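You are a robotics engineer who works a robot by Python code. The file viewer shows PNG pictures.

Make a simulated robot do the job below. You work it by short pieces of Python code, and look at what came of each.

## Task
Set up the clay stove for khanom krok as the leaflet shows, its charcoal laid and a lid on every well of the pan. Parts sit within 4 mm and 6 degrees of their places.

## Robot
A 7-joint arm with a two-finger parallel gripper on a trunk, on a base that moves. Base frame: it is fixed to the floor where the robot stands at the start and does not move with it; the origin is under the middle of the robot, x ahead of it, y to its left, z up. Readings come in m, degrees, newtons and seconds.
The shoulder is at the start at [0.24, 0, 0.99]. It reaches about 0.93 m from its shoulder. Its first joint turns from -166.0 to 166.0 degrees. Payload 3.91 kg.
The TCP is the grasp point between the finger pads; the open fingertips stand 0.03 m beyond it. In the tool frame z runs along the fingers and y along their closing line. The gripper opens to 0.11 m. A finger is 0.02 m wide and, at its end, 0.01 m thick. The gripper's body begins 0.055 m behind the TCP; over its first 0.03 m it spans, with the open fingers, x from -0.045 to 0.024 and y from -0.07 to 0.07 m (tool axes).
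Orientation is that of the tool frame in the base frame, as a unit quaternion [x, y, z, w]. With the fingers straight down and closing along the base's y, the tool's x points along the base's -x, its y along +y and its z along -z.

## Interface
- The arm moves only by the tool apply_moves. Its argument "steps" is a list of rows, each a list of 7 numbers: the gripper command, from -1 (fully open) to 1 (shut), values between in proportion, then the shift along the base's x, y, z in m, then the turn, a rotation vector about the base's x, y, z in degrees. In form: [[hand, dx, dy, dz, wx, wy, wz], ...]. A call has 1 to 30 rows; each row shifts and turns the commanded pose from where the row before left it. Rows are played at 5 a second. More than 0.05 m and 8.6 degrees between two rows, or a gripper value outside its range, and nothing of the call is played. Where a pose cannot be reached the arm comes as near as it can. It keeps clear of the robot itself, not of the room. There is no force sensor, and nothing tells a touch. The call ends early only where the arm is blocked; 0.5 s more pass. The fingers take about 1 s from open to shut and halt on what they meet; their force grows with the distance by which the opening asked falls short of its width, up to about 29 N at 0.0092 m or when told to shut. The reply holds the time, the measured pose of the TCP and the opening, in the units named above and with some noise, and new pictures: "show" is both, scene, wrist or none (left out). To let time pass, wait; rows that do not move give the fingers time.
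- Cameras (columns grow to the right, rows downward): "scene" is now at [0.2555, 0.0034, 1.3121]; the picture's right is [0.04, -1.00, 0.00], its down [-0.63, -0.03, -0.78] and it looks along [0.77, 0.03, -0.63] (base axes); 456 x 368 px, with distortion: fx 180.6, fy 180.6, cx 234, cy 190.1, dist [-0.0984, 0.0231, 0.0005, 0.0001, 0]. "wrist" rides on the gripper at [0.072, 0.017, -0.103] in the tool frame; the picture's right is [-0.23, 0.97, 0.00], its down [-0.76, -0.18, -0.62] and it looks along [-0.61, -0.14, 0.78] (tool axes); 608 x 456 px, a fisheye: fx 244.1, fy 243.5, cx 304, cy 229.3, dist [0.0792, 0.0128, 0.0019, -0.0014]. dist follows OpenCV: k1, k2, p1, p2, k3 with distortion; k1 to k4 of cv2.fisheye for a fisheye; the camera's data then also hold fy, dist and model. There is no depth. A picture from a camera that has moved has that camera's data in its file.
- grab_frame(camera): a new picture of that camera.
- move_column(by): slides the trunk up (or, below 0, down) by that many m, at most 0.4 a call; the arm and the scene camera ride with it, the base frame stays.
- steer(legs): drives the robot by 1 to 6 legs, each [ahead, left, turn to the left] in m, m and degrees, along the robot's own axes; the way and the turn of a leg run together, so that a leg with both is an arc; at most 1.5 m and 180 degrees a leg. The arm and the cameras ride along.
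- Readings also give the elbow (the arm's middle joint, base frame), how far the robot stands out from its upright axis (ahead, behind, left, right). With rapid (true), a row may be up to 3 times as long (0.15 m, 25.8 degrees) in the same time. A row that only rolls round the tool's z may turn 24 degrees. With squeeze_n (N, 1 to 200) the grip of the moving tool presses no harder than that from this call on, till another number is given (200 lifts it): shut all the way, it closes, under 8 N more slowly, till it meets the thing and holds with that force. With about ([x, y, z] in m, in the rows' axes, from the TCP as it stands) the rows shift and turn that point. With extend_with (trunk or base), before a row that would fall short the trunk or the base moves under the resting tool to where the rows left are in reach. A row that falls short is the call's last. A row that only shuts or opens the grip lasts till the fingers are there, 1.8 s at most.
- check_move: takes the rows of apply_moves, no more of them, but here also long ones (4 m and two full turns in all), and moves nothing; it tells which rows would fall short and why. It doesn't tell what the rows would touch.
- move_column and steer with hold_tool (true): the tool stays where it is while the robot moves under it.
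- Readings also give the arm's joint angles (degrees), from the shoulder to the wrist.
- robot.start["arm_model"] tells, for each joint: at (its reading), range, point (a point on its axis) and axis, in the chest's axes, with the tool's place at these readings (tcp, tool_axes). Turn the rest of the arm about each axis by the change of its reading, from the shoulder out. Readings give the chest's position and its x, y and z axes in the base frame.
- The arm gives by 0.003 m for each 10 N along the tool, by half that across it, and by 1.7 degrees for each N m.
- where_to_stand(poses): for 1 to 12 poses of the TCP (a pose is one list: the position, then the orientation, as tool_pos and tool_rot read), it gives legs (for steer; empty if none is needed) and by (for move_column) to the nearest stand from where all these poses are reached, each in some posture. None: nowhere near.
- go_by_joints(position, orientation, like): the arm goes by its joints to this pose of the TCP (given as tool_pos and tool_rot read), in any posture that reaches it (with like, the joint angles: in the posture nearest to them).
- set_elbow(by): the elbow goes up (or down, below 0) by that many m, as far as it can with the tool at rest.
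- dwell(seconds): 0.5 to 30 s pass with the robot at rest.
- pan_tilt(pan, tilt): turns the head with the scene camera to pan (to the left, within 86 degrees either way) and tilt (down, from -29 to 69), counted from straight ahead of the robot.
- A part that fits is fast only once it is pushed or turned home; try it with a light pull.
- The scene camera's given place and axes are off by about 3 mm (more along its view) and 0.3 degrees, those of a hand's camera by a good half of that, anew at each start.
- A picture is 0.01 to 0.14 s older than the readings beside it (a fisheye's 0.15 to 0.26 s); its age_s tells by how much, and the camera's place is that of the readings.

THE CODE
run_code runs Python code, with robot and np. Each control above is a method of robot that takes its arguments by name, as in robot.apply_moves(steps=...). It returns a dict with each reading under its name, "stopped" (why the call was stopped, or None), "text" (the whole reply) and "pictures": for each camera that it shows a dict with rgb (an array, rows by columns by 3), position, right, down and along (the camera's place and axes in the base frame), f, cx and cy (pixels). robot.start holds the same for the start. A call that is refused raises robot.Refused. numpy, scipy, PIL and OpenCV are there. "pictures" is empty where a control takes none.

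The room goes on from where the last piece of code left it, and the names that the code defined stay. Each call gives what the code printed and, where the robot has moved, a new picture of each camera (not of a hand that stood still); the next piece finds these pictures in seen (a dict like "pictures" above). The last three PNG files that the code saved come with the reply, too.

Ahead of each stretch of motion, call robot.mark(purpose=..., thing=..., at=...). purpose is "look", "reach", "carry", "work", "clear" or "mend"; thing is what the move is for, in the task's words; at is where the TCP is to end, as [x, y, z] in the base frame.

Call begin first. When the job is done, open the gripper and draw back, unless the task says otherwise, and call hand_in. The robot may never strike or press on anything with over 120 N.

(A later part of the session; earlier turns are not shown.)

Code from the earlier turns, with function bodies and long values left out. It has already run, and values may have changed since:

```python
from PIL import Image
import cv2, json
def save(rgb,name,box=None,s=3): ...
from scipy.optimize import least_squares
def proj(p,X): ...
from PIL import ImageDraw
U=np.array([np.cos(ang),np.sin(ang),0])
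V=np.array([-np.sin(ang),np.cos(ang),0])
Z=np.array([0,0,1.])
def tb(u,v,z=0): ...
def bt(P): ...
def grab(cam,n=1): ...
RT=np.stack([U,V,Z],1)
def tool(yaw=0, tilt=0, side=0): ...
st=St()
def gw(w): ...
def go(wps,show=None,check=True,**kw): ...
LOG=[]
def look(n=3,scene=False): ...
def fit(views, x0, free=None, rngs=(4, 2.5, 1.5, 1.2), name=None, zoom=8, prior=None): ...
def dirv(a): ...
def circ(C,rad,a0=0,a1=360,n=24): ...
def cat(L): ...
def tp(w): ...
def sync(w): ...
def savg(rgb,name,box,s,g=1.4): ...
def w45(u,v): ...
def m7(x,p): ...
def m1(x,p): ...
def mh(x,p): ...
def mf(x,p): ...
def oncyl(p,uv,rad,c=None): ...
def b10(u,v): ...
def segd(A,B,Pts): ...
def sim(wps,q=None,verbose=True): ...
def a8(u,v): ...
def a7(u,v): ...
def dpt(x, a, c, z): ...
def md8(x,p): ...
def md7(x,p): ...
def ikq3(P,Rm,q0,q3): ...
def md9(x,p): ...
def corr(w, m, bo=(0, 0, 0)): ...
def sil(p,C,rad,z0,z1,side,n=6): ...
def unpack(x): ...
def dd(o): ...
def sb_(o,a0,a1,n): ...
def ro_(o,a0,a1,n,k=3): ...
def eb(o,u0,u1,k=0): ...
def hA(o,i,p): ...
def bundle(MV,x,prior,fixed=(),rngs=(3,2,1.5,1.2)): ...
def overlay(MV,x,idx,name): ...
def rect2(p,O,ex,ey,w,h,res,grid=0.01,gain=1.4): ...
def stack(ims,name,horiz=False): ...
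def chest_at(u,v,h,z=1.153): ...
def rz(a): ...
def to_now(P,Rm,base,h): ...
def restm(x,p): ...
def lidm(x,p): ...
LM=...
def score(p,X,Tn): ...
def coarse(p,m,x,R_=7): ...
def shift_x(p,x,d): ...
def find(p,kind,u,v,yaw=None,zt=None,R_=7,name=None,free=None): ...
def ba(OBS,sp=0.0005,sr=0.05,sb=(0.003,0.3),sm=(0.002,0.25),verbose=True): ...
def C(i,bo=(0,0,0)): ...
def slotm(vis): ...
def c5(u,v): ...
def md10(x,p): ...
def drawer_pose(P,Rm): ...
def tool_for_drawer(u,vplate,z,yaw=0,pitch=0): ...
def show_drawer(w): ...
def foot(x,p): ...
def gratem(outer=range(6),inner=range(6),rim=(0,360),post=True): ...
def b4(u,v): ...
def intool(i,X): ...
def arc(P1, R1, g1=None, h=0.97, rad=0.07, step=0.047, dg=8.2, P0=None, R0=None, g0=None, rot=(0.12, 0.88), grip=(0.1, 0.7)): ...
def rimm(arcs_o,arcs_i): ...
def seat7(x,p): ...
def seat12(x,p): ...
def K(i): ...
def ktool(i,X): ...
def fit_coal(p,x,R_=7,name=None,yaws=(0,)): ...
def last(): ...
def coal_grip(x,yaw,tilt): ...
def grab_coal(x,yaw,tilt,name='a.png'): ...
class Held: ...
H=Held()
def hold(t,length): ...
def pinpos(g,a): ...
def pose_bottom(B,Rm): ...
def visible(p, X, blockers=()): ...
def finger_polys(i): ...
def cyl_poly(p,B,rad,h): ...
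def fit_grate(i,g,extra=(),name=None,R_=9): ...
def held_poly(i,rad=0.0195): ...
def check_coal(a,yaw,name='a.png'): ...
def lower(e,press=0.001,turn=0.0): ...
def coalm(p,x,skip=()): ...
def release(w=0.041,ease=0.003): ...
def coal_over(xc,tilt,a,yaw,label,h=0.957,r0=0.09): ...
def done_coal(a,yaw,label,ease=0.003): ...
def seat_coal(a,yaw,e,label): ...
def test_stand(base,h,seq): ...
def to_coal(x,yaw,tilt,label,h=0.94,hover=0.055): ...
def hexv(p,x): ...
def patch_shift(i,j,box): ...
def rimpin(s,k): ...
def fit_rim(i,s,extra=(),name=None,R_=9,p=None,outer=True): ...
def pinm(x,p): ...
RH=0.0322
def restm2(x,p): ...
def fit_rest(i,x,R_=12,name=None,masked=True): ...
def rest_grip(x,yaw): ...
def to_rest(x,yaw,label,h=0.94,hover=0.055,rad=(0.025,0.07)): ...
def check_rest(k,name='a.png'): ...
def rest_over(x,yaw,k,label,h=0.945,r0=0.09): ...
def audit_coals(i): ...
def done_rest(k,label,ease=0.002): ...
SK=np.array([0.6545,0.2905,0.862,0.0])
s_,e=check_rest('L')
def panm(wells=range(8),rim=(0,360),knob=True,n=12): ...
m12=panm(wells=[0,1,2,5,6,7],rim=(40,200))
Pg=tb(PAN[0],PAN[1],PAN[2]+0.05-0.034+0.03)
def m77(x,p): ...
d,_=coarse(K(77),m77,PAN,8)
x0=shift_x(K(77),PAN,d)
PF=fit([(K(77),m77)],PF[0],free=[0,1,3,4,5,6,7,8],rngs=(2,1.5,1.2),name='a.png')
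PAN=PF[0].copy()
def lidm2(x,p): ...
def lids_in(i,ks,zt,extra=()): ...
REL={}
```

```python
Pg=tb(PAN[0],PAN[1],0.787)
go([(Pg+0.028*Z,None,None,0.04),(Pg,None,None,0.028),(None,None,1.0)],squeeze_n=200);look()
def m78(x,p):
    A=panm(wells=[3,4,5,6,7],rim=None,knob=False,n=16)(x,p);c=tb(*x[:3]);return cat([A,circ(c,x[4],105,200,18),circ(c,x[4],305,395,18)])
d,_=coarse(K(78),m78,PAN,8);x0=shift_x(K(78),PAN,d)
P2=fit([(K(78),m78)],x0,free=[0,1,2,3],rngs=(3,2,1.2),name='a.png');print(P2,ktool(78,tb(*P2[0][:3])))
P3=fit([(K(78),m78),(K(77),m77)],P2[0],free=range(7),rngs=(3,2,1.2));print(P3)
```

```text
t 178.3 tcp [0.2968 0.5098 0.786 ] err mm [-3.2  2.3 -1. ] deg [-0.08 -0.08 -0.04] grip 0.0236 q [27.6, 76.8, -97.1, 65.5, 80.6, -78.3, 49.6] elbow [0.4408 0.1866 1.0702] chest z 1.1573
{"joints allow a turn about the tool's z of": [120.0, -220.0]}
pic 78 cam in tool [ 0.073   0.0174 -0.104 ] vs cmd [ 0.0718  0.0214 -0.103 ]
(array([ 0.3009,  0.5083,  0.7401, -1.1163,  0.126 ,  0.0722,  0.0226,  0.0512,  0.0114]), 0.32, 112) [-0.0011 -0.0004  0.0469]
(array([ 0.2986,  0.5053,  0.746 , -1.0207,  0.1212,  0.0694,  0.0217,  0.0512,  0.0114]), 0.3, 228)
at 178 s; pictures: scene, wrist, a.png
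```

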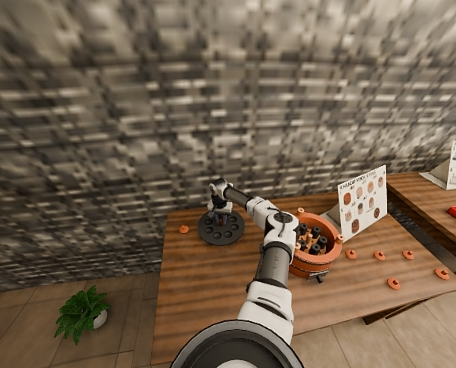

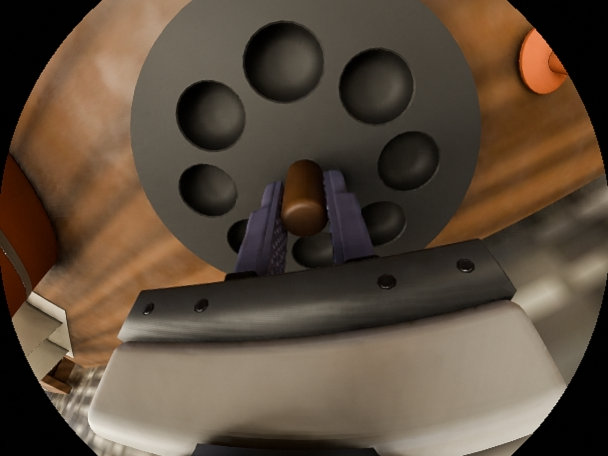

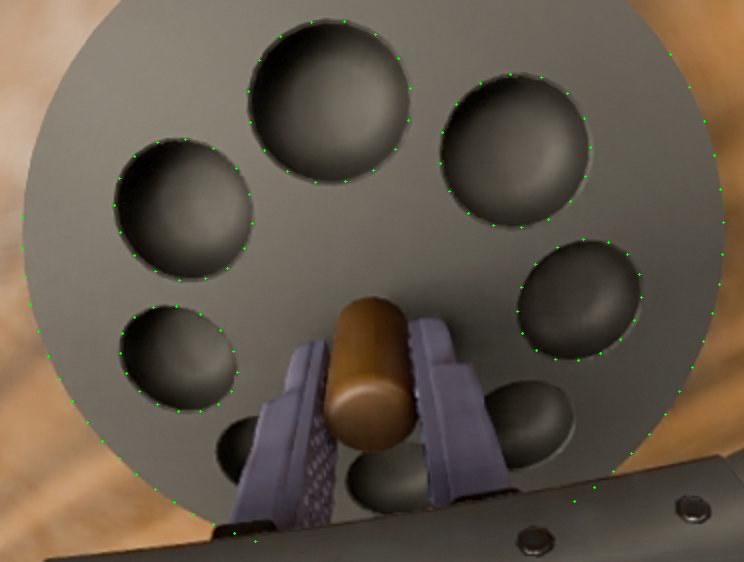

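```python
PAN[4:7]=[0.124,0.071,0.0222]
P2=fit([(K(78),m78)],P2[0]*[1,1,1,1,0,0,0,0,0]+np.r_[0,0,0,0,PAN[4:]],free=[0,1,2,3],rngs=(4,3,2,1.2));PT=ktool(78,tb(*P2[0][:3]));print(P2,PT)
Rp=rz(-P2[0][3])@st.R
Pp=tb(0.654,0.2907,0.936)-Rp@PT;print(bt(Pp))
robot.mark(purpose="carry",thing="the pan",at=list(Pp-0.033*Z))
go(arc(Pp,Rp,h=0.99,rad=(0.09,0.008),step=0.04));look();s=grab('scene',6);SP=s
save(s['rgb'],'b.png',(265,180,365,290),9)
save(LOG[-1]['rgb'],'c.png',(0,0,608,300),2.5)
```

```text
(array([ 0.3002,  0.5072,  0.7425, -1.1019,  0.124 ,  0.071 ,  0.0222,  0.0512,  0.0114]), 0.37, 112) [ 0.0001 -0.0001  0.0445]
[0.6539 0.2909 0.9805]
t 182.7 tcp [0.6522 0.2919 0.9801] err mm [-1.8  1.  -0.4] deg [0.16 0.   0.09] grip 0.0236 q [78.5, 88.9, -85.8, 88.3, 88.7, -94.0, 18.5] elbow [ 0.6095 -0.0678  1.1603] chest z 1.1648
{"joints allow a turn about the tool's z of": [150.0, -190.0]}
pic 79 cam in tool [ 0.0723  0.0187 -0.1042] vs cmd [ 0.0723  0.0205 -0.1036]
at 183 s; pictures: scene, wrist, b.png, c.png
```

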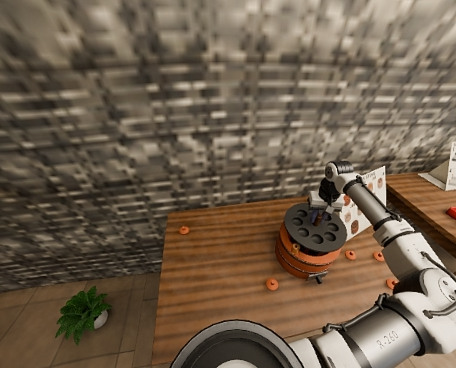

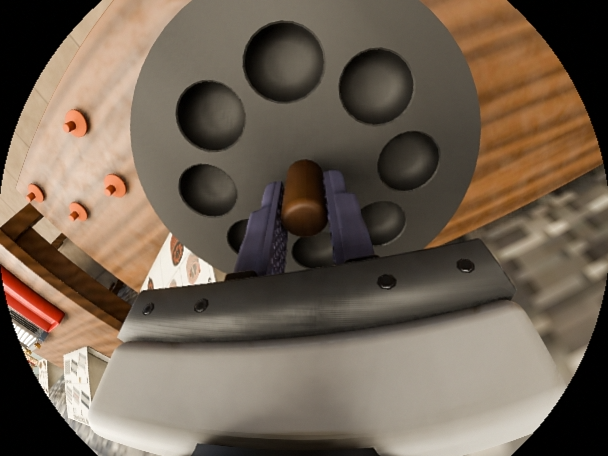

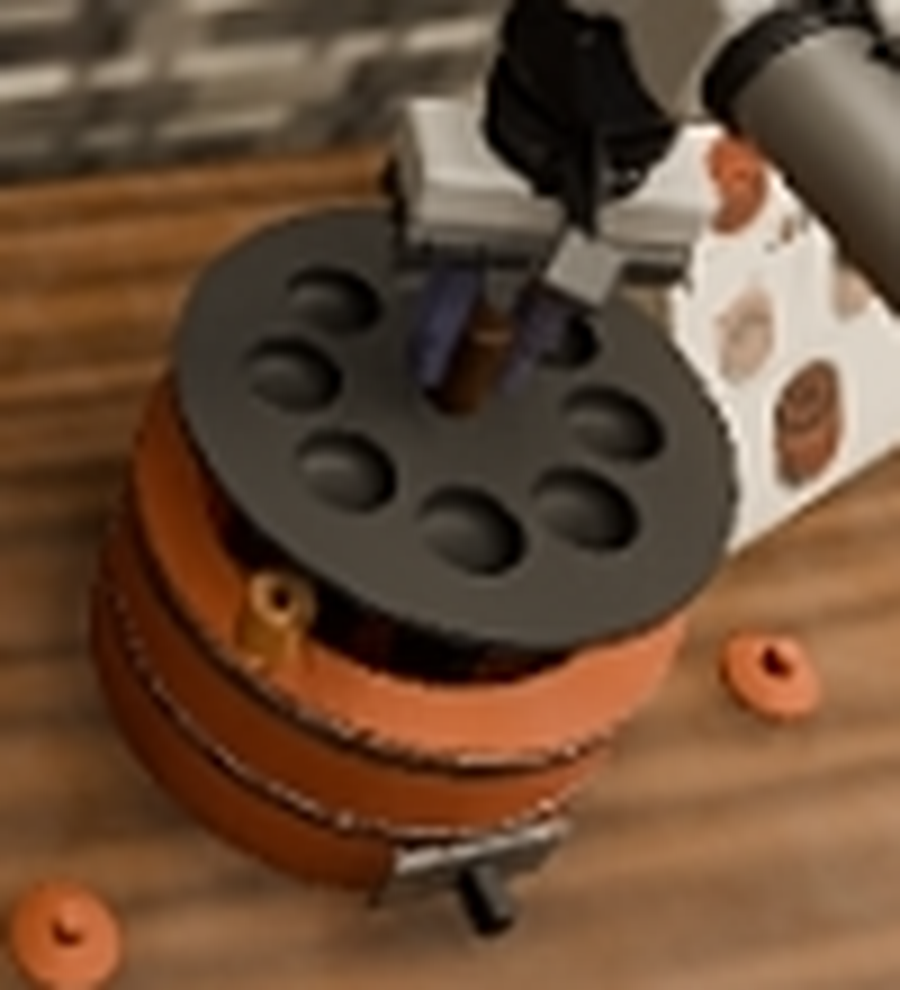

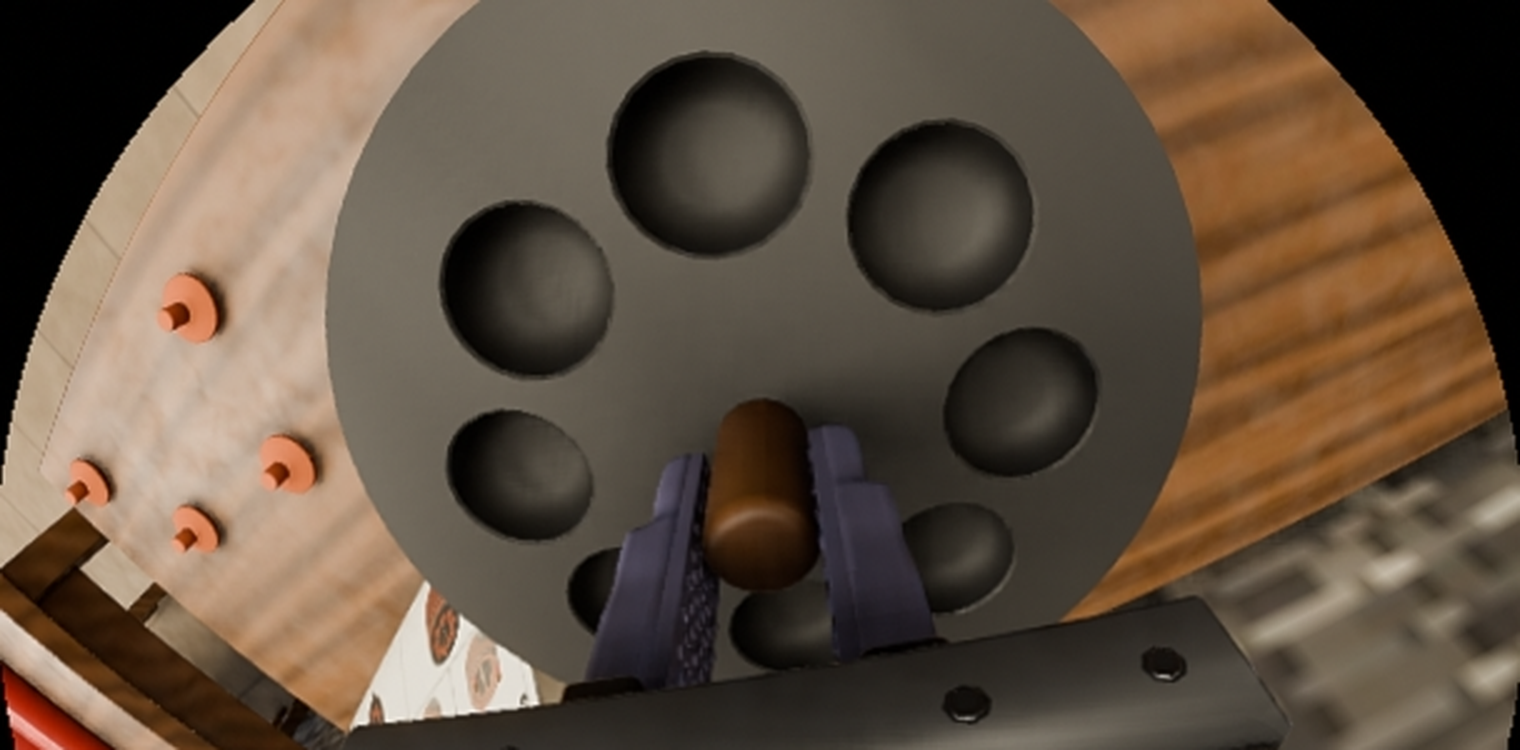

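```python
RELm={'l5':np.array([359.7,-99.8]),'l6':np.array([509,-128.6]),'l7':np.array([320.7,-226.6]),'l8':np.array([578,-237.9]),'l2':np.array([-189,-114.6])}
def stove_by_lids(i,ks=('l5','l6','l7','l8'),zfix=None):
    p=K(i);obs=[]
    for k in ks:
        c=SK[:2]+RELm[k]/1000;x,e,n=find(p,'lid',*c,zt=0.7235,R_=6);obs.append(proj(p,tb(x[0],x[1],x[2]))[0])
    def f(y): return np.r_[np.concatenate([proj(p,tb(*(y[:2]+RELm[k]/1000),y[2]+0.031))[0]-o for k,o in zip(ks,obs)])/0.2,(y[2]-0.7235)/0.002]
    s=least_squares(f,[*SK[:2],0.7235]);return s.x,np.round(s.fun*0.2,2)
def pan_now(i):
    p=K(i);x=np.r_[bt(LOG[i]['cmd'][0]+tp(LOG[i])[1]@PT),0,PAN[4:]];X=fit([(p,m78)],x,free=[0,1,2,3],rngs=(3,2,1.2));return X
print(stove_by_lids(79),'| check on 62',stove_by_lids(62),'|',pan_now(79))
def scene_check(s,zpan,name='a.png'):
    mp=lambda x,p:cat([circ(tb(*x[:3]),0.124,110,175,14),circ(tb(*x[:3]),0.124,310,365,12)]+[circ(tb(*x[:3])+0.071*dirv(x[3]+22.5+45*k),0.0222,n=12) for k in (3,4,5,6,7)])
    A=fit([(s,mp)],[0.653,0.289,zpan,0],free=[0,1,3],rngs=(2,1.5,1.0),name=name);return A
print('scene: pan',scene_check(SP,0.9355))
ms=lambda x,p:cat([circ(tb(x[0],x[1],0.862),0.0978,225,268,12),circ(tb(x[0],x[1],0.862),0.128,290,325,10),circ(tb(x[0],x[1],0.894)+0.113*dirv(210),0.014,n=14),circ(tb(x[0],x[1],0.7225),0.128,165,245,16)])
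print('scene: stove',fit([(SP,ms)],[0.653,0.289],rngs=(2,1.5,1.0),name='b.png'))
```

```text
(array([0.6554, 0.2917, 0.7182]), array([-1.49,  1.14, -1.35,  0.11,  2.76, -0.82, -0.48,  0.05, -0.53])) | check on 62 (array([0.6533, 0.2907, 0.725 ]), array([ 0.  , -0.04,  0.05, -0.  , -0.04,  0.05,  0.01, -0.05,  0.15])) | (array([0.654 , 0.2907, 0.9358, 0.0994, 0.124 , 0.071 , 0.0222, 0.0512, 0.0114]), 0.38, 110)
scene: pan (array([ 0.6482,  0.2908,  0.9355, -0.0007]), 0.21, 81)
scene: stove (array([0.6495, 0.2902]), 0.11, 50)
at 183 s; pictures: a.png, b.png
```

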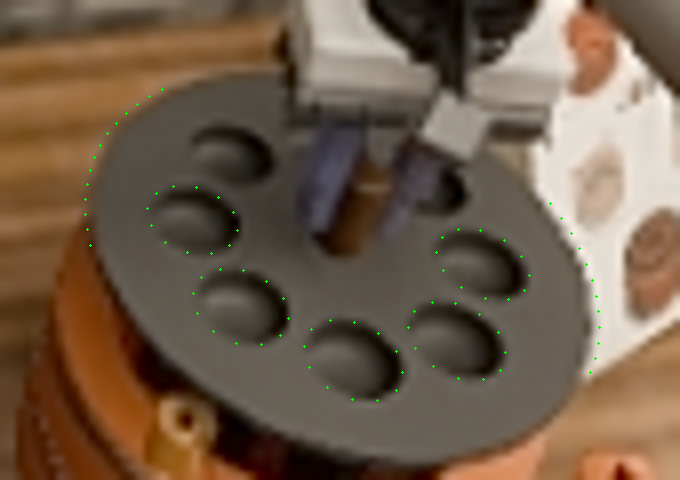

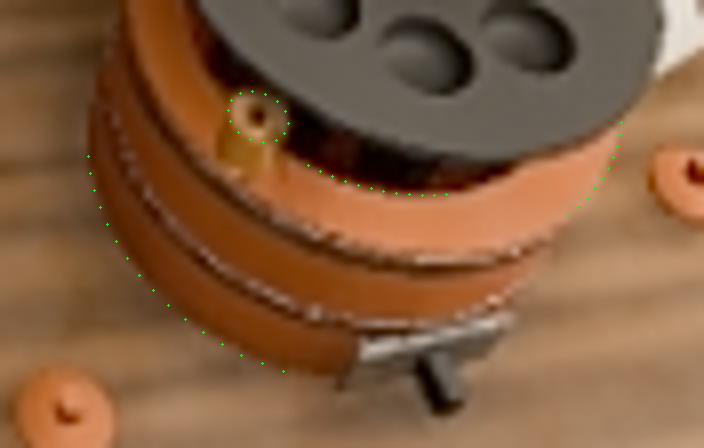

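```python
def lidsm(ks):
    def m(y,p): return cat([lidm([*(y[:2]+RELm[k]/1000),y[2]+0.031,0.0074,y[2]+0.007,0.0247],p) for k in ks])
    return m
def stove_by_lids(i,ks=('l5','l6','l7','l8'),name=None):
    p=K(i);m=lidsm(ks);y=np.array([*SK[:2],0.7235]);X=fit([(p,m)],y,free=[0,1],rngs=(2,1.5));return X,fit([(p,m)],X[0],rngs=(1.5,1.2),name=name)
print(stove_by_lids(79,name='a.png'));print(stove_by_lids(62))
```

```text
((array([0.656 , 0.2909, 0.7235]), 0.2, 144), (array([0.6545, 0.2914, 0.7249]), 0.22, 140))
((array([0.6551, 0.2904, 0.7235]), 0.25, 148), (array([0.6532, 0.2908, 0.7253]), 0.18, 146))
at 183 s; pictures: a.png
```

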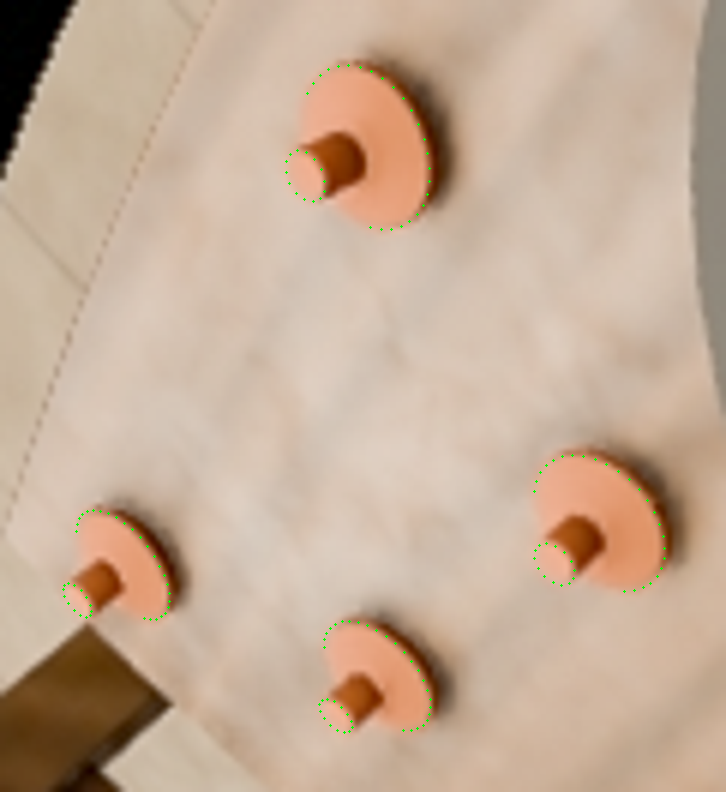

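```python
def unwrap(p,c,rad,a0,a1,z0,z1,res=0.0002,gain=1.8):
    A,Zs=np.meshgrid(np.arange(a0,a1,np.degrees(res/rad)),np.arange(z1,z0,-res));P=tb(*c)+rad*dirv(A.ravel())+Zs.reshape(-1,1)*Z
    uv=proj(p,P).astype(np.float32);im=cv2.remap(p['rgb'],uv[:,0].reshape(A.shape),uv[:,1].reshape(A.shape),cv2.INTER_CUBIC)
    I=Image.fromarray((255*(im/255.)**(1/gain)).astype(np.uint8));d=ImageDraw.Draw(I)
    for z in np.arange(np.ceil(z0/.005)*.005,z1,.005): d.line([(0,(z1-z)/res),(12,(z1-z)/res)],fill=(0,255,255));d.text((14,(z1-z)/res-5),'%.3f'%z,fill=(0,255,255))
    return I
ims=[]
for i,a0,a1,m in ((55,170,250,panm(wells=[0,4,5,6,7],rim=(-40,30),knob=False)),(50,130,210,panm(wells=[2,3,4],rim=(40,130),knob=False))):
    x=np.r_[0.3,0.507,0.742,-1.1,PAN[4:]];d,_=coarse(K(i),m,x,8);X=fit([(K(i),m)],shift_x(K(i),x,d),free=[0,1,2,3],rngs=(4,3,2,1.2));print(X)
    ims.append(unwrap(K(i),X[0][:2],0.124,a0,a1,0.70,0.755))
ims.append(Image.fromarray((255*(LOG[16]['rgb']/255.)**.5).astype(np.uint8)).crop((470,215,590,275)).resize((860,430),Image.LANCZOS))
stack(ims,'a.png')
```

```text
(array([ 0.3014,  0.5096,  0.7379, -1.1759,  0.124 ,  0.071 ,  0.0222,  0.0512,  0.0114]), 0.12, 92)
(array([ 0.3032,  0.5077,  0.7426, -1.1515,  0.124 ,  0.071 ,  0.0222,  0.0512,  0.0114]), 0.1, 69)
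at 183 s; pictures: a.png
```

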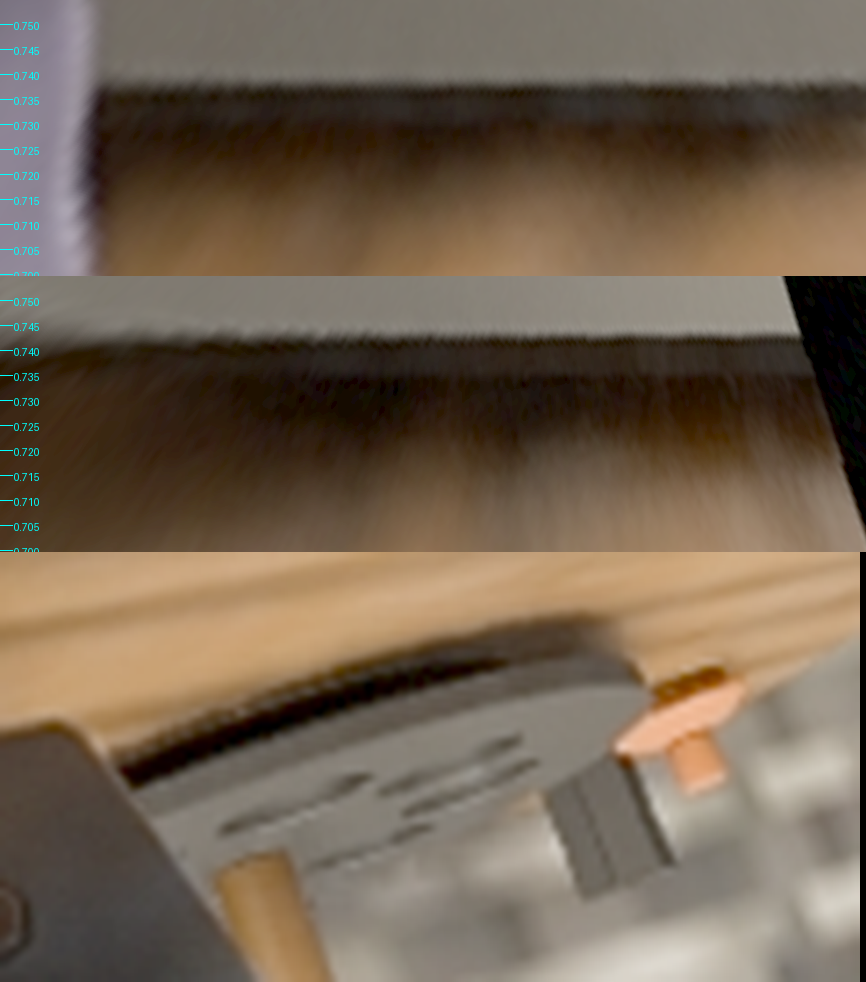

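```python
P=st.P+0.0008*U+0.0001*V
go([(P-0.014*Z,None,None,0.014),(P-0.034*Z,None,None,0.005)]);look();s=grab('scene',6)
a_,b_=stove_by_lids(last());X=pan_now(last());print(b_,X[0][:4],'pan - stove',(X[0][:3]-b_[0]-[0,0,0.1395])*1000,ktool(last(),tb(*X[0][:3])))
print('scene: pan',scene_check(s,0.902),'stove',fit([(s,lambda x,p:cat([circ(tb(x[0],x[1],0.862),0.128,290,315,8),circ(tb(x[0],x[1],0.7225),0.128,165,245,16)]))],[0.6495,0.2902],rngs=(1.5,1.0)))
save(s['rgb'],'b.png',(265,180,365,290),9)
```

```text
t 184.2 tcp [0.6537 0.2927 0.9447] err mm [-1.1  1.7 -1.8] deg [0.08 0.08 0.09] grip 0.0236 q [78.5, 85.8, -87.8, 87.8, 85.7, -91.9, 17.9] elbow [ 0.6155 -0.0679  1.1394] chest z 1.1648
{"joints allow a turn about the tool's z of": [160.0, -190.0]}
pic 80 cam in tool [ 0.0725  0.017  -0.1028] vs cmd [ 0.0714  0.0182 -0.101 ]
(array([0.6545, 0.2899, 0.7212]), 0.18, 143) [0.6547 0.2908 0.9018 0.0504] pan - stove [ 0.1626  0.8995 41.0993] [ 0.0002 -0.      0.0447]
scene: pan (array([ 0.6492,  0.2896,  0.902 , -0.206 ]), 0.26, 80) stove (array([0.6499, 0.2893]), 0.16, 24)
at 184 s; pictures: scene, wrist, a.png, b.png
```

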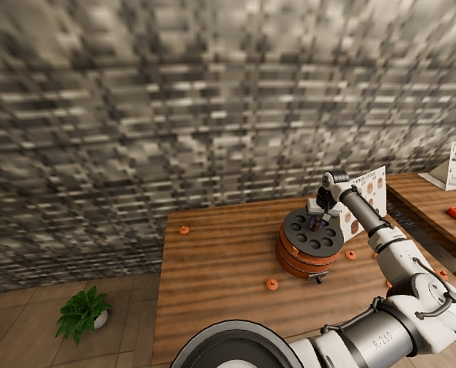

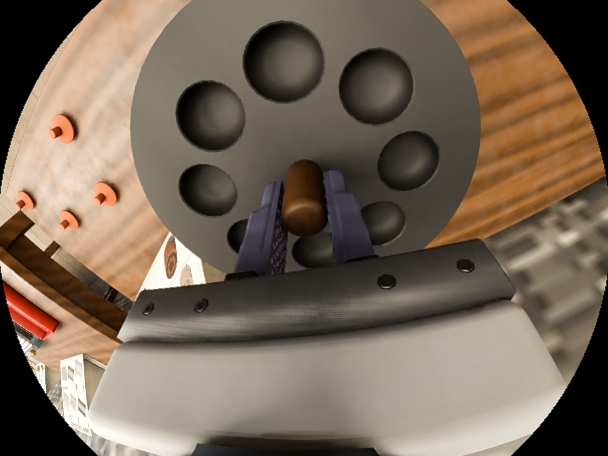

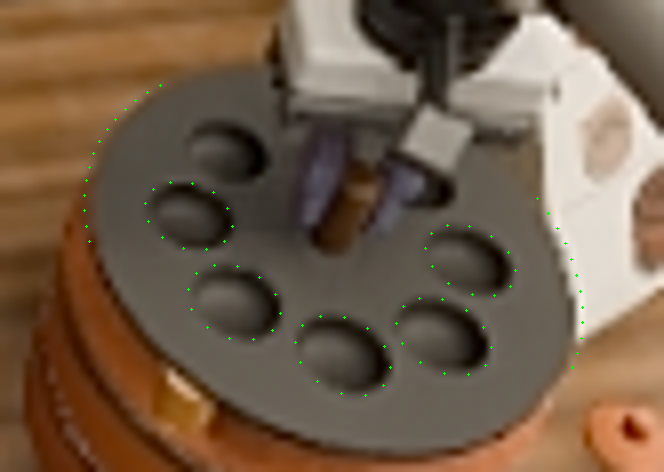

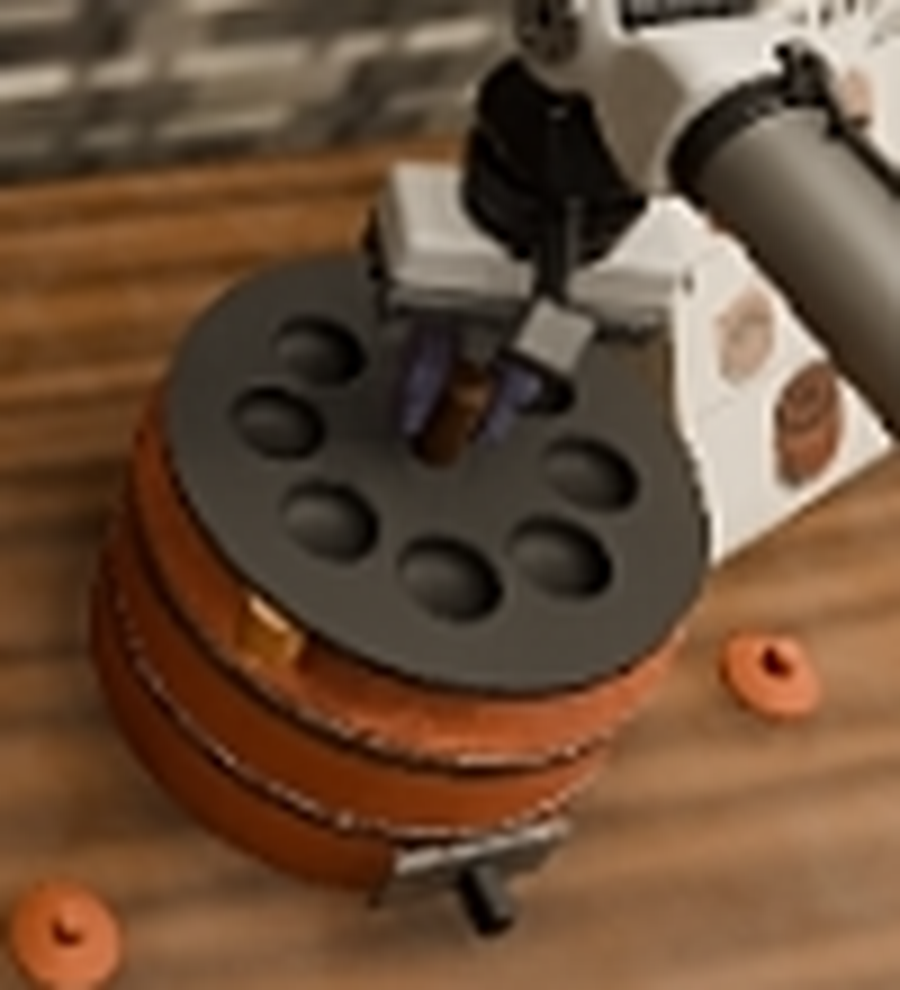

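```python
go([(st.P-0.0025*Z,None,None)]);look()
a_,b_=stove_by_lids(last());X=pan_now(last());print(b_,X[0][:4],'pan - stove',(X[0][:3]-b_[0]-[0,0,0.1395])*1000,ktool(last(),tb(*X[0][:3])))
print(patch_shift(80,81,(45,110,80,148)),patch_shift(80,81,(90,178,120,210)),proj(K(80),tb(.974,.064,.74))-proj(K(80),tb(.974,.064,.7425)))
```

```text
t 184.6 tcp [0.6537 0.2923 0.9446] err mm [-1.   1.3  0.6] deg [0.16 0.   0.09] grip 0.0236 q [78.5, 85.8, -87.8, 87.8, 85.7, -91.9, 17.9] elbow [ 0.6143 -0.067   1.1373] chest z 1.1649
{"joints allow a turn about the tool's z of": [150.0, -190.0]}
pic 81 cam in tool [ 0.0724  0.0168 -0.103 ] vs cmd [ 0.0718  0.018  -0.1034]
(array([0.6544, 0.29  , 0.7214]), 0.2, 140) [0.6547 0.2907 0.8993 0.0816] pan - stove [ 0.2791  0.7532 38.3613] [ 0.0003 -0.      0.0447]
(array([-1.4,  0.4]), 1.0) (array([-1.2,  0.6]), 0.99) [[ 1.1227 -0.5426]]
at 185 s; pictures: scene, wrist
```

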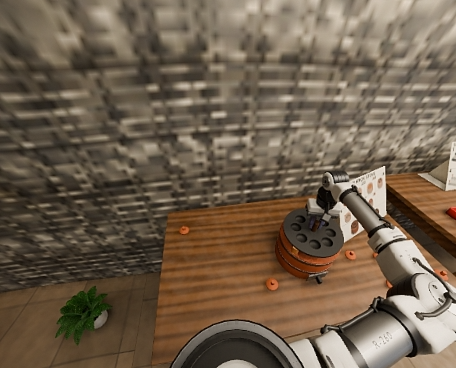

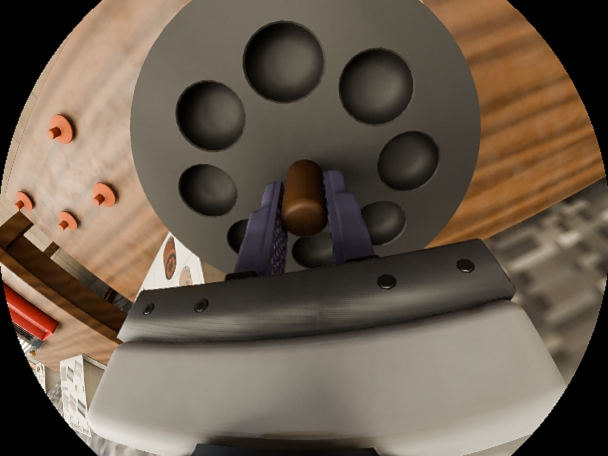

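```python
print([ (i,LOG[i]['age_s']) for i in (79,80,81)])
def settle(t=0.5):
    st.r=robot.dwell(seconds=t);return st.r
o=settle();print(o['tool_pos'],bt(o['tool_pos']),o['joint angles']);look()
a_,b_=stove_by_lids(last());X=pan_now(last());print(b_,X[0][:4],'pan - stove',(X[0][:3]-b_[0]-[0,0,0.1395])*1000,ktool(last(),tb(*X[0][:3])))
print(patch_shift(81,82,(45,110,80,148)))
```

```text
[(79, 0.181), (80, 0.175), (81, 0.174)]
[1.1397, -0.2471, 0.9435] [0.6529 0.2922 0.9435] [78.5, 85.8, -87.8, 87.8, 85.7, -91.9, 17.9]
pic 82 cam in tool [ 0.0715  0.0168 -0.1035] vs cmd [ 0.0712  0.0188 -0.1028]
(array([0.6542, 0.2904, 0.7222]), 0.2, 142) [0.6547 0.2907 0.8994 0.0821] pan - stove [ 0.5431  0.2562 37.6144] [ 0.0003 -0.0001  0.0447]
(array([0.2, 0.4]), 1.0)
at 185 s; pictures: scene, wrist
```

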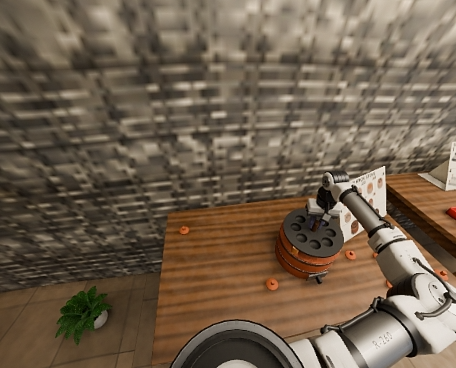

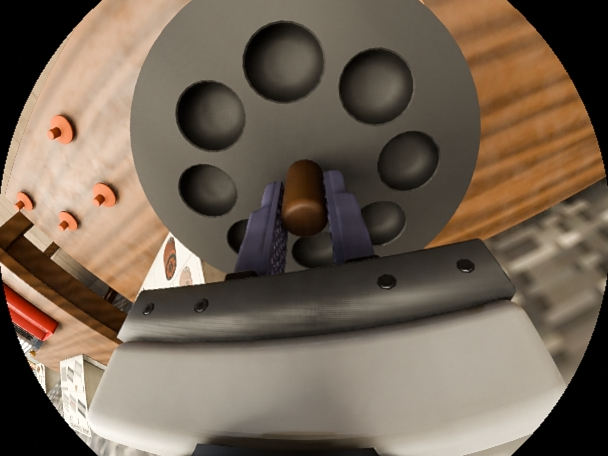

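```python
robot.mark(purpose="clear",thing="the pan",at=list(st.P+0.06*Z))
go([(st.P+0.002*Z,None,gw(0.042))]);settle();look()
a_,b_=stove_by_lids(last());X=pan_now(last());print(b_,X[0][:4],'pan - stove',(X[0][:3]-b_[0]-[0,0,0.1395])*1000,ktool(last(),tb(*X[0][:3])))
PK=X[0].copy();PK[2]=0.9025
LDEPTH=0.012
def lid_grip(x,yaw): return tb(x[0],x[1],x[2]-LDEPTH+0.03),tool(yaw)
def lidm3(x,p):
    u,v,zk,rk,dz,rr=x;return cat([circ(tb(u,v,zk),rk,n=20),circ(tb(u,v,zk-dz),rr,n=40)])
LID3=np.array([0,0,0,0.0074,0.024,0.0247])
def fit_lid(i,x,R_=12,name=None,free=(0,1,2)):
    p=K(i);x=np.r_[x[:3],LID3[3:]];fp=finger_polys(i)
    def model(x):
        X,Tn=lidm3(x,p);k=visible(p,X,fp);k[20:]&=visible(p,X[20:],[cyl_poly(p,tb(x[0],x[1],x[2]-0.018),0.0075,0.018)])
        return lambda y,p:tuple(a[k] for a in lidm3(y,p))
    d,_=coarse(p,model(x),x,R_);x=shift_x(p,x,d)
    x=fit([(p,model(x))],x,free=list(free),rngs=(3,2,1.5))[0]
    return fit([(p,model(x))],x,free=list(free),rngs=(1.5,1.2),name=name)
def to_lid(x,yaw,label,h=0.985,hover=0.05,rad=(0.015,0.1)):
    Pg,Rg=lid_grip(x,yaw)
    robot.mark(purpose="reach",thing=label,at=list(Pg))
    go(arc(Pg+hover*Z,Rg,gw(0.034),h=h,rad=rad,grip=(0.3,0.7),rot=(0.2,0.85)));settle();look()
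    X=fit_lid(last(),x,name='a.png');print(X);return X[0]
xl=to_lid([0.104,0.518,0.755],-10,"lid 1",h=1.003)
print(fit_lid(last(),xl,R_=1,free=(0,1,3,4,5)))
```

```text
t 186.4 tcp [0.6527 0.2923 0.9434] err mm [-2.   1.3 -2.6] deg [0.   0.   0.09] grip 0.0416 q [78.4, 85.7, -87.8, 87.6, 85.6, -92.0, 17.8] elbow [ 0.6138 -0.0679  1.1391] chest z 1.1647
{"joints allow a turn about the tool's z of": [150.0, -190.0]}
pic 83 cam in tool [ 0.0715  0.0167 -0.1035] vs cmd [ 0.0712  0.0188 -0.1007]
(array([0.6543, 0.2904, 0.7243]), 0.2, 142) [0.6547 0.2906 0.9014 0.0795] pan - stove [ 0.4021  0.2484 37.6746] [ 0.0003 -0.0001  0.0446]
t 191.6 tcp [0.1033 0.5206 0.8228] err mm [-0.7  2.6 -0.2] deg [0.14 0.18 0.11] grip 0.0346 q [6.4, 78.2, -92.5, 58.4, 81.2, -81.5, 52.6] elbow [0.3198 0.236  1.0855] chest z 1.1602
{"joints allow a turn about the tool's z of": [120.0, -220.0]}
pic 84 cam in tool [ 0.0714  0.017  -0.1033] vs cmd [ 0.0694  0.0177 -0.103 ]
(array([0.1031, 0.515 , 0.7554, 0.0074, 0.024 , 0.0247]), 0.2, 58)
(array([0.103 , 0.5146, 0.7554, 0.0074, 0.0224, 0.0245]), 0.1, 58)
at 192 s; pictures: scene, wrist, a.png
```

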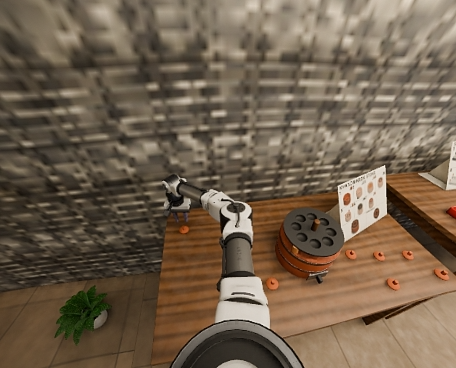

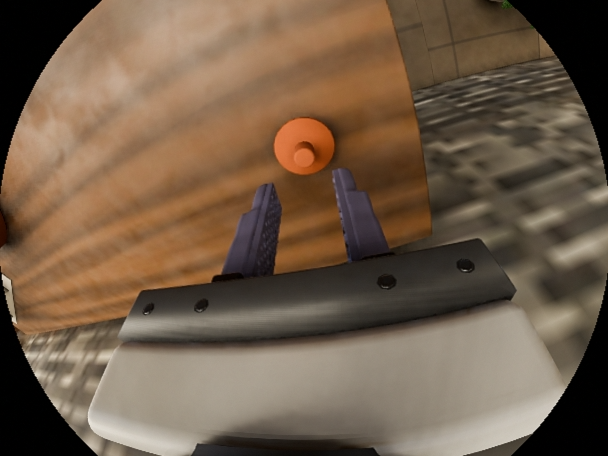

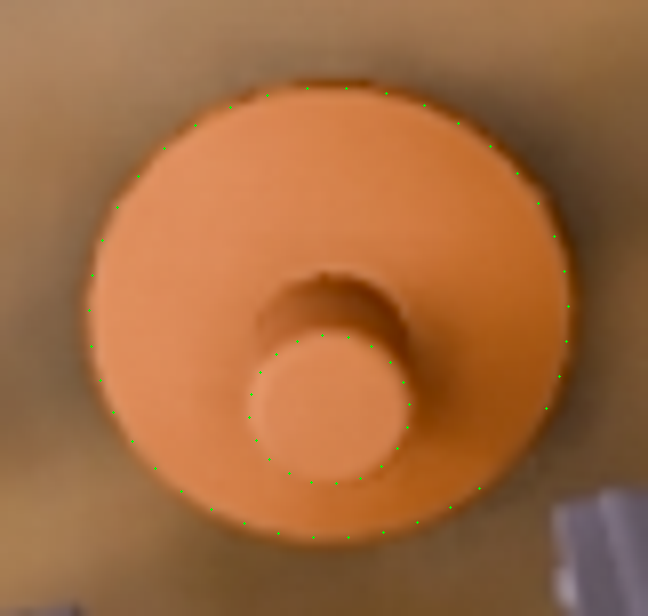

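```python
LID3[3:]=[0.0074,0.0226,0.0245];LH=0.027   # knob top above the flange's underside
LIDS=[]
def well(pk,a): return tb(*pk[:3])+0.071*dirv(a+pk[3])
def lid_polys(p,T):
    return [proj(p,np.r_[circ(T-0.0226*Z,0.0252,n=16)[0],circ(T-0.027*Z,0.0252,n=16)[0],circ(T-0.015*Z,0.008,n=8)[0]]),cyl_poly(p,T-0.018*Z,0.008,0.018)]
def fit_pan(i,pk,extra=(),name=None,R_=9):
    p=K(i)
    def full(x,p): return cat([circ(tb(*x[:3]),0.124,n=90)]+[circ(well(x,22.5+45*k),0.0219,n=20) for k in range(8)])
    def model(x):
        X,Tn=full(x,p);bl=finger_polys(i)+list(extra)+[cyl_poly(p,tb(*x[:3]),0.0125,0.052)]
        for a in LIDS: bl+=lid_polys(p,well(x,a)+LH*Z)
        k=visible(p,X,bl);N=dirv(np.linspace(0,360,90,endpoint=False));k[:90]&=((p['position']-X[:90])*N).sum(1)<0.0
        return lambda y,p:tuple(a[k] for a in full(y,p))
    x=np.array(pk[:4],float);d,_=coarse(p,model(x),x,R_);x=shift_x(p,x,d)
    x=fit([(p,model(x))],x,rngs=(3,2))[0]
    return fit([(p,model(x))],x,rngs=(1.5,1.2),name=name)
def check_lid(a,name='a.png'):
    i=last();P=LOG[i]['cmd'][0];Rm=tp(LOG[i])[1];T=P+Rm@H.top
    X=fit_pan(i,PK,lid_polys(K(i),T),name=name);L=fit_lid(i,bt(T),R_=1.5)
    e=(P+Rm@H.bot-well(X[0],a))@RT
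    print('pan',X[0],X[1:],'| lid in tool',ktool(i,tb(*L[0][:3])),L[1:],'lean',np.round(np.degrees((Rm@H.ax)@RT)[:2],1),'| flange - well, mm',np.round(e*1000,1))
    return X[0],e
def lid_over(x,yaw,a,label,yaw2=None,h=0.995,r0=0.1):
    Pg,Rg=lid_grip(x,yaw)
    go([(Pg+0.02*Z,Rg,None,0.035),(Pg,Rg,None,0.02),(None,None,1.0)],squeeze_n=10);look();i=last()
    X=fit_lid(i,x,R_=5,name='b.png');t=ktool(i,tb(*X[0][:3]));print('held',X,t);hold(t,LH)
    assert 0.011<st.r['grip_width']<0.017
    Rp=Rg if yaw2 is None else tool(yaw2);Pp=pose_bottom(well(PK,a)+0.014*Z,Rp)
    robot.mark(purpose="carry",thing=label,at=list(Pp-0.014*Z))
    go(arc(Pp,Rp,h=h,rad=(r0,0.02)));settle();look();return check_lid(a)
xl=fit_lid(last(),xl,R_=1)[0]
a=112.5
pk,e=lid_over(xl,-10,a,"lid 1, onto a well of the pan",yaw2=-20)
```

```text
t 195.0 tcp [0.1023 0.5181 0.7728] err mm [-0.7  3.6 -0.9] deg [0.14 0.18 0.11] grip 0.015 q [4.9, 75.0, -95.1, 55.0, 80.5, -77.2, 51.5] elbow [0.311  0.235  1.0629] chest z 1.1569
{"joints allow a turn about the tool's z of": [120.0, -220.0]}
pic 85 cam in tool [ 0.072   0.0189 -0.1044] vs cmd [ 0.0688  0.0197 -0.1034]
held (array([0.1026, 0.5145, 0.7574, 0.0074, 0.0226, 0.0245]), 0.11, 25) [0.0001 0.0003 0.0163]
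t 198.9 tcp [0.6276 0.357  0.9576] err mm [-0.1  0.7 -2.2] deg [0.4  0.09 0.21] grip 0.015 q [68.1, 87.8, -86.6, 79.5, 87.3, -92.6, 21.0] elbow [ 0.5982 -0.0055  1.1452] chest z 1.1589
{"joints allow a turn about the tool's z of": [150.0, -190.0]}
pic 86 cam in tool [ 0.0711  0.0189 -0.1044] vs cmd [ 0.071   0.0189 -0.1022]
pan [0.6558 0.2893 0.9002 0.1227] (0.35, 142) | lid in tool [0.0003 0.0002 0.0164] (0.17, 25) lean [0.1 0. ] | flange - well, mm [-1.   1.5 16.3]
at 199 s; pictures: scene, wrist, b.png, a.png
```

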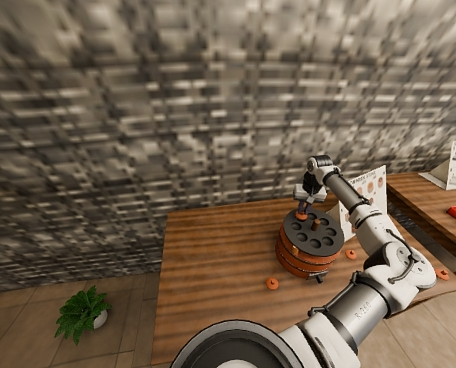

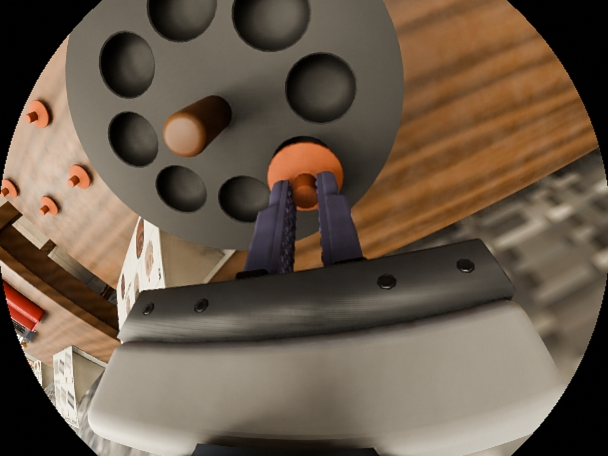

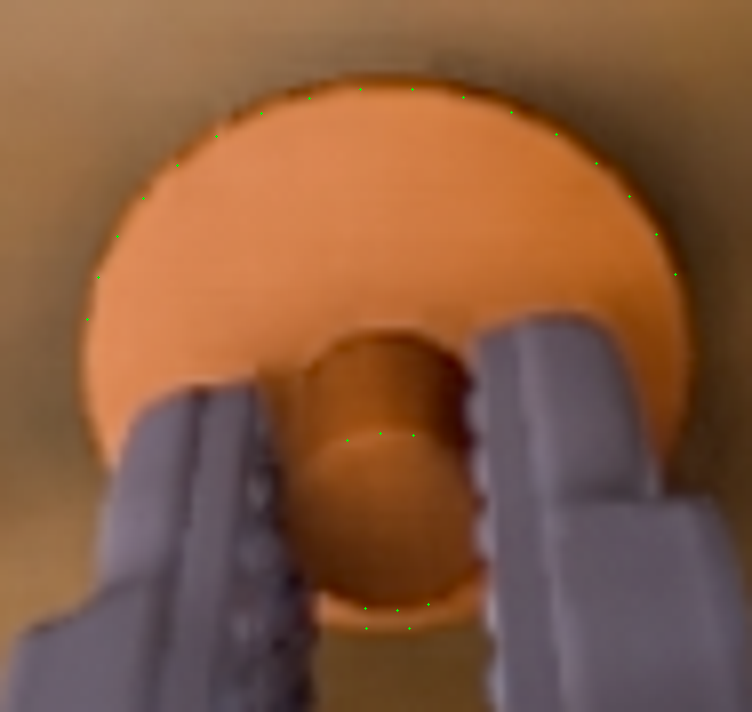

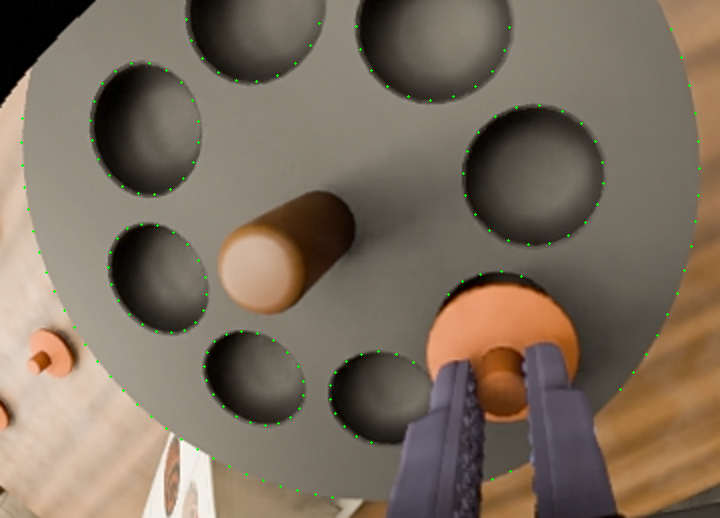

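```python
def lower_lid(e,press=0.0015):
    P=st.P-(e[0]*U+e[1]*V)*0.9
    go([(P-0.005*Z,None,None),(P-(e[2]+press)*Z,None,None,0.005)]);settle();look()
lower_lid(e);pk,e=check_lid(a)
```

```text
t 200.3 tcp [0.6279 0.3556 0.9451] err mm [-0.7  0.7  3.1] deg [0.32 0.01 0.21] grip 0.015 q [68.3, 86.6, -87.2, 79.6, 86.1, -91.8, 20.9] elbow [ 0.5997 -0.0035  1.1402] chest z 1.1581
{"joints allow a turn about the tool's z of": [150.0, -190.0]}
pic 87 cam in tool [ 0.073   0.0183 -0.1041] vs cmd [ 0.0732  0.0188 -0.1067]
pan [ 0.6551  0.29    0.8956 -0.2539] (0.31, 102) | lid in tool [0.0001 0.0002 0.0164] (0.11, 25) lean [0.1 0.1] | flange - well, mm [ 0.2 -0.7  3.1]
at 201 s; pictures: scene, wrist, a.png
```

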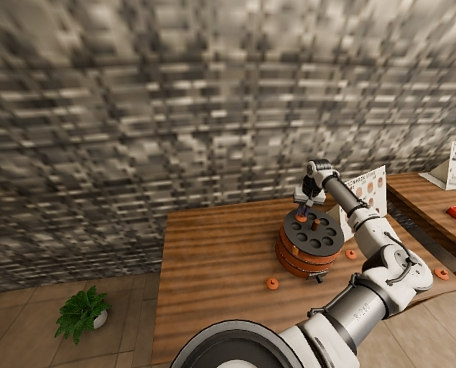

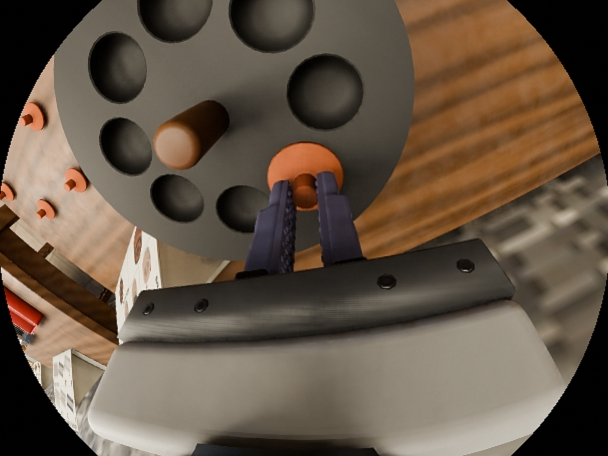

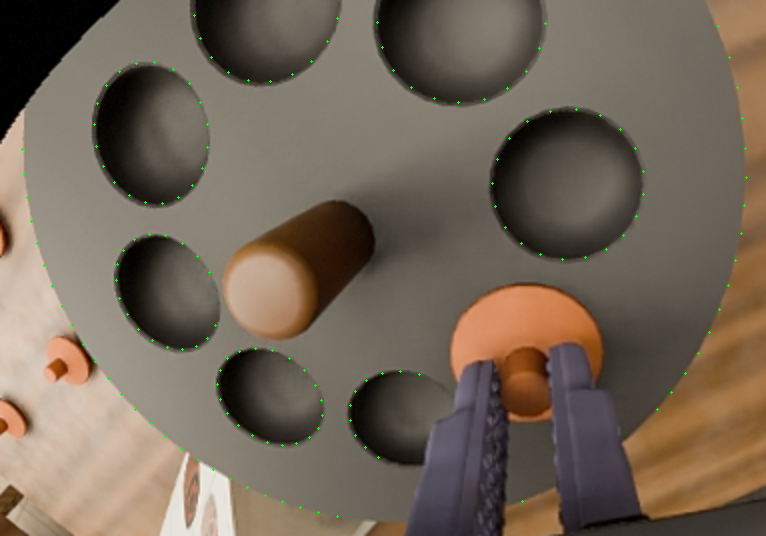

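```python
print(bt(st.P),st.g,a,PK,LIDS)
```

```text
[0.6286 0.3549 0.942 ] 1.0 112.5 [0.6547 0.2906 0.9025 0.0795 0.124  0.071  0.0222 0.0512 0.0114] []
at 201 s; pictures: none, as the robot has not moved
```

```python
robot.mark(purpose="clear",thing="lid 1",at=list(st.P+0.02*Z))
go([(st.P+0.003*Z,None,gw(0.028))]);go([(st.P+0.017*Z,None,None)]);settle();look()
i=last();LIDS.append(112.5)
X=fit_pan(i,PK,name='a.png');print(X)
L=fit_lid(i,bt(well(X[0],112.5)+LH*Z),R_=4,name='b.png');print(L)
print((tb(*L[0][:3])-well(X[0],112.5))@RT*1000, LID3, LDEPTH)
```

```text
t 201.7 tcp [0.6272 0.3573 0.9428] err mm [-1.5  2.4 -2.2] deg [0.08 0.08 0.21] grip 0.0279 q [68.1, 86.5, -87.3, 79.3, 86.1, -92.0, 20.8] elbow [ 0.6004 -0.0027  1.1394] chest z 1.1589
{"joints allow a turn about the tool's z of": [150.0, -190.0]}
t 202.4 tcp [0.6284 0.3577 0.961 ] err mm [-0.2  2.8 -1. ] deg [0.08 0.08 0.21] grip 0.0279 q [68.1, 87.6, -85.9, 79.3, 86.8, -93.5, 20.8] elbow [ 0.6026 -0.0049  1.1455] chest z 1.159
{"joints allow a turn about the tool's z of": [150.0, -190.0]}
pic 88 cam in tool [ 0.0722  0.0182 -0.1038] vs cmd [ 0.0699  0.0187 -0.1029]
(array([ 0.6542,  0.2894,  0.8994, -0.4853]), 0.27, 135)
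(array([0.6274, 0.3542, 0.93  , 0.0074, 0.0226, 0.0245]), 0.11, 45)
[-0.2229 -1.0332 30.6549] [0.     0.     0.     0.0074 0.0226 0.0245] 0.012
at 203 s; pictures: scene, wrist, a.png, b.png
```

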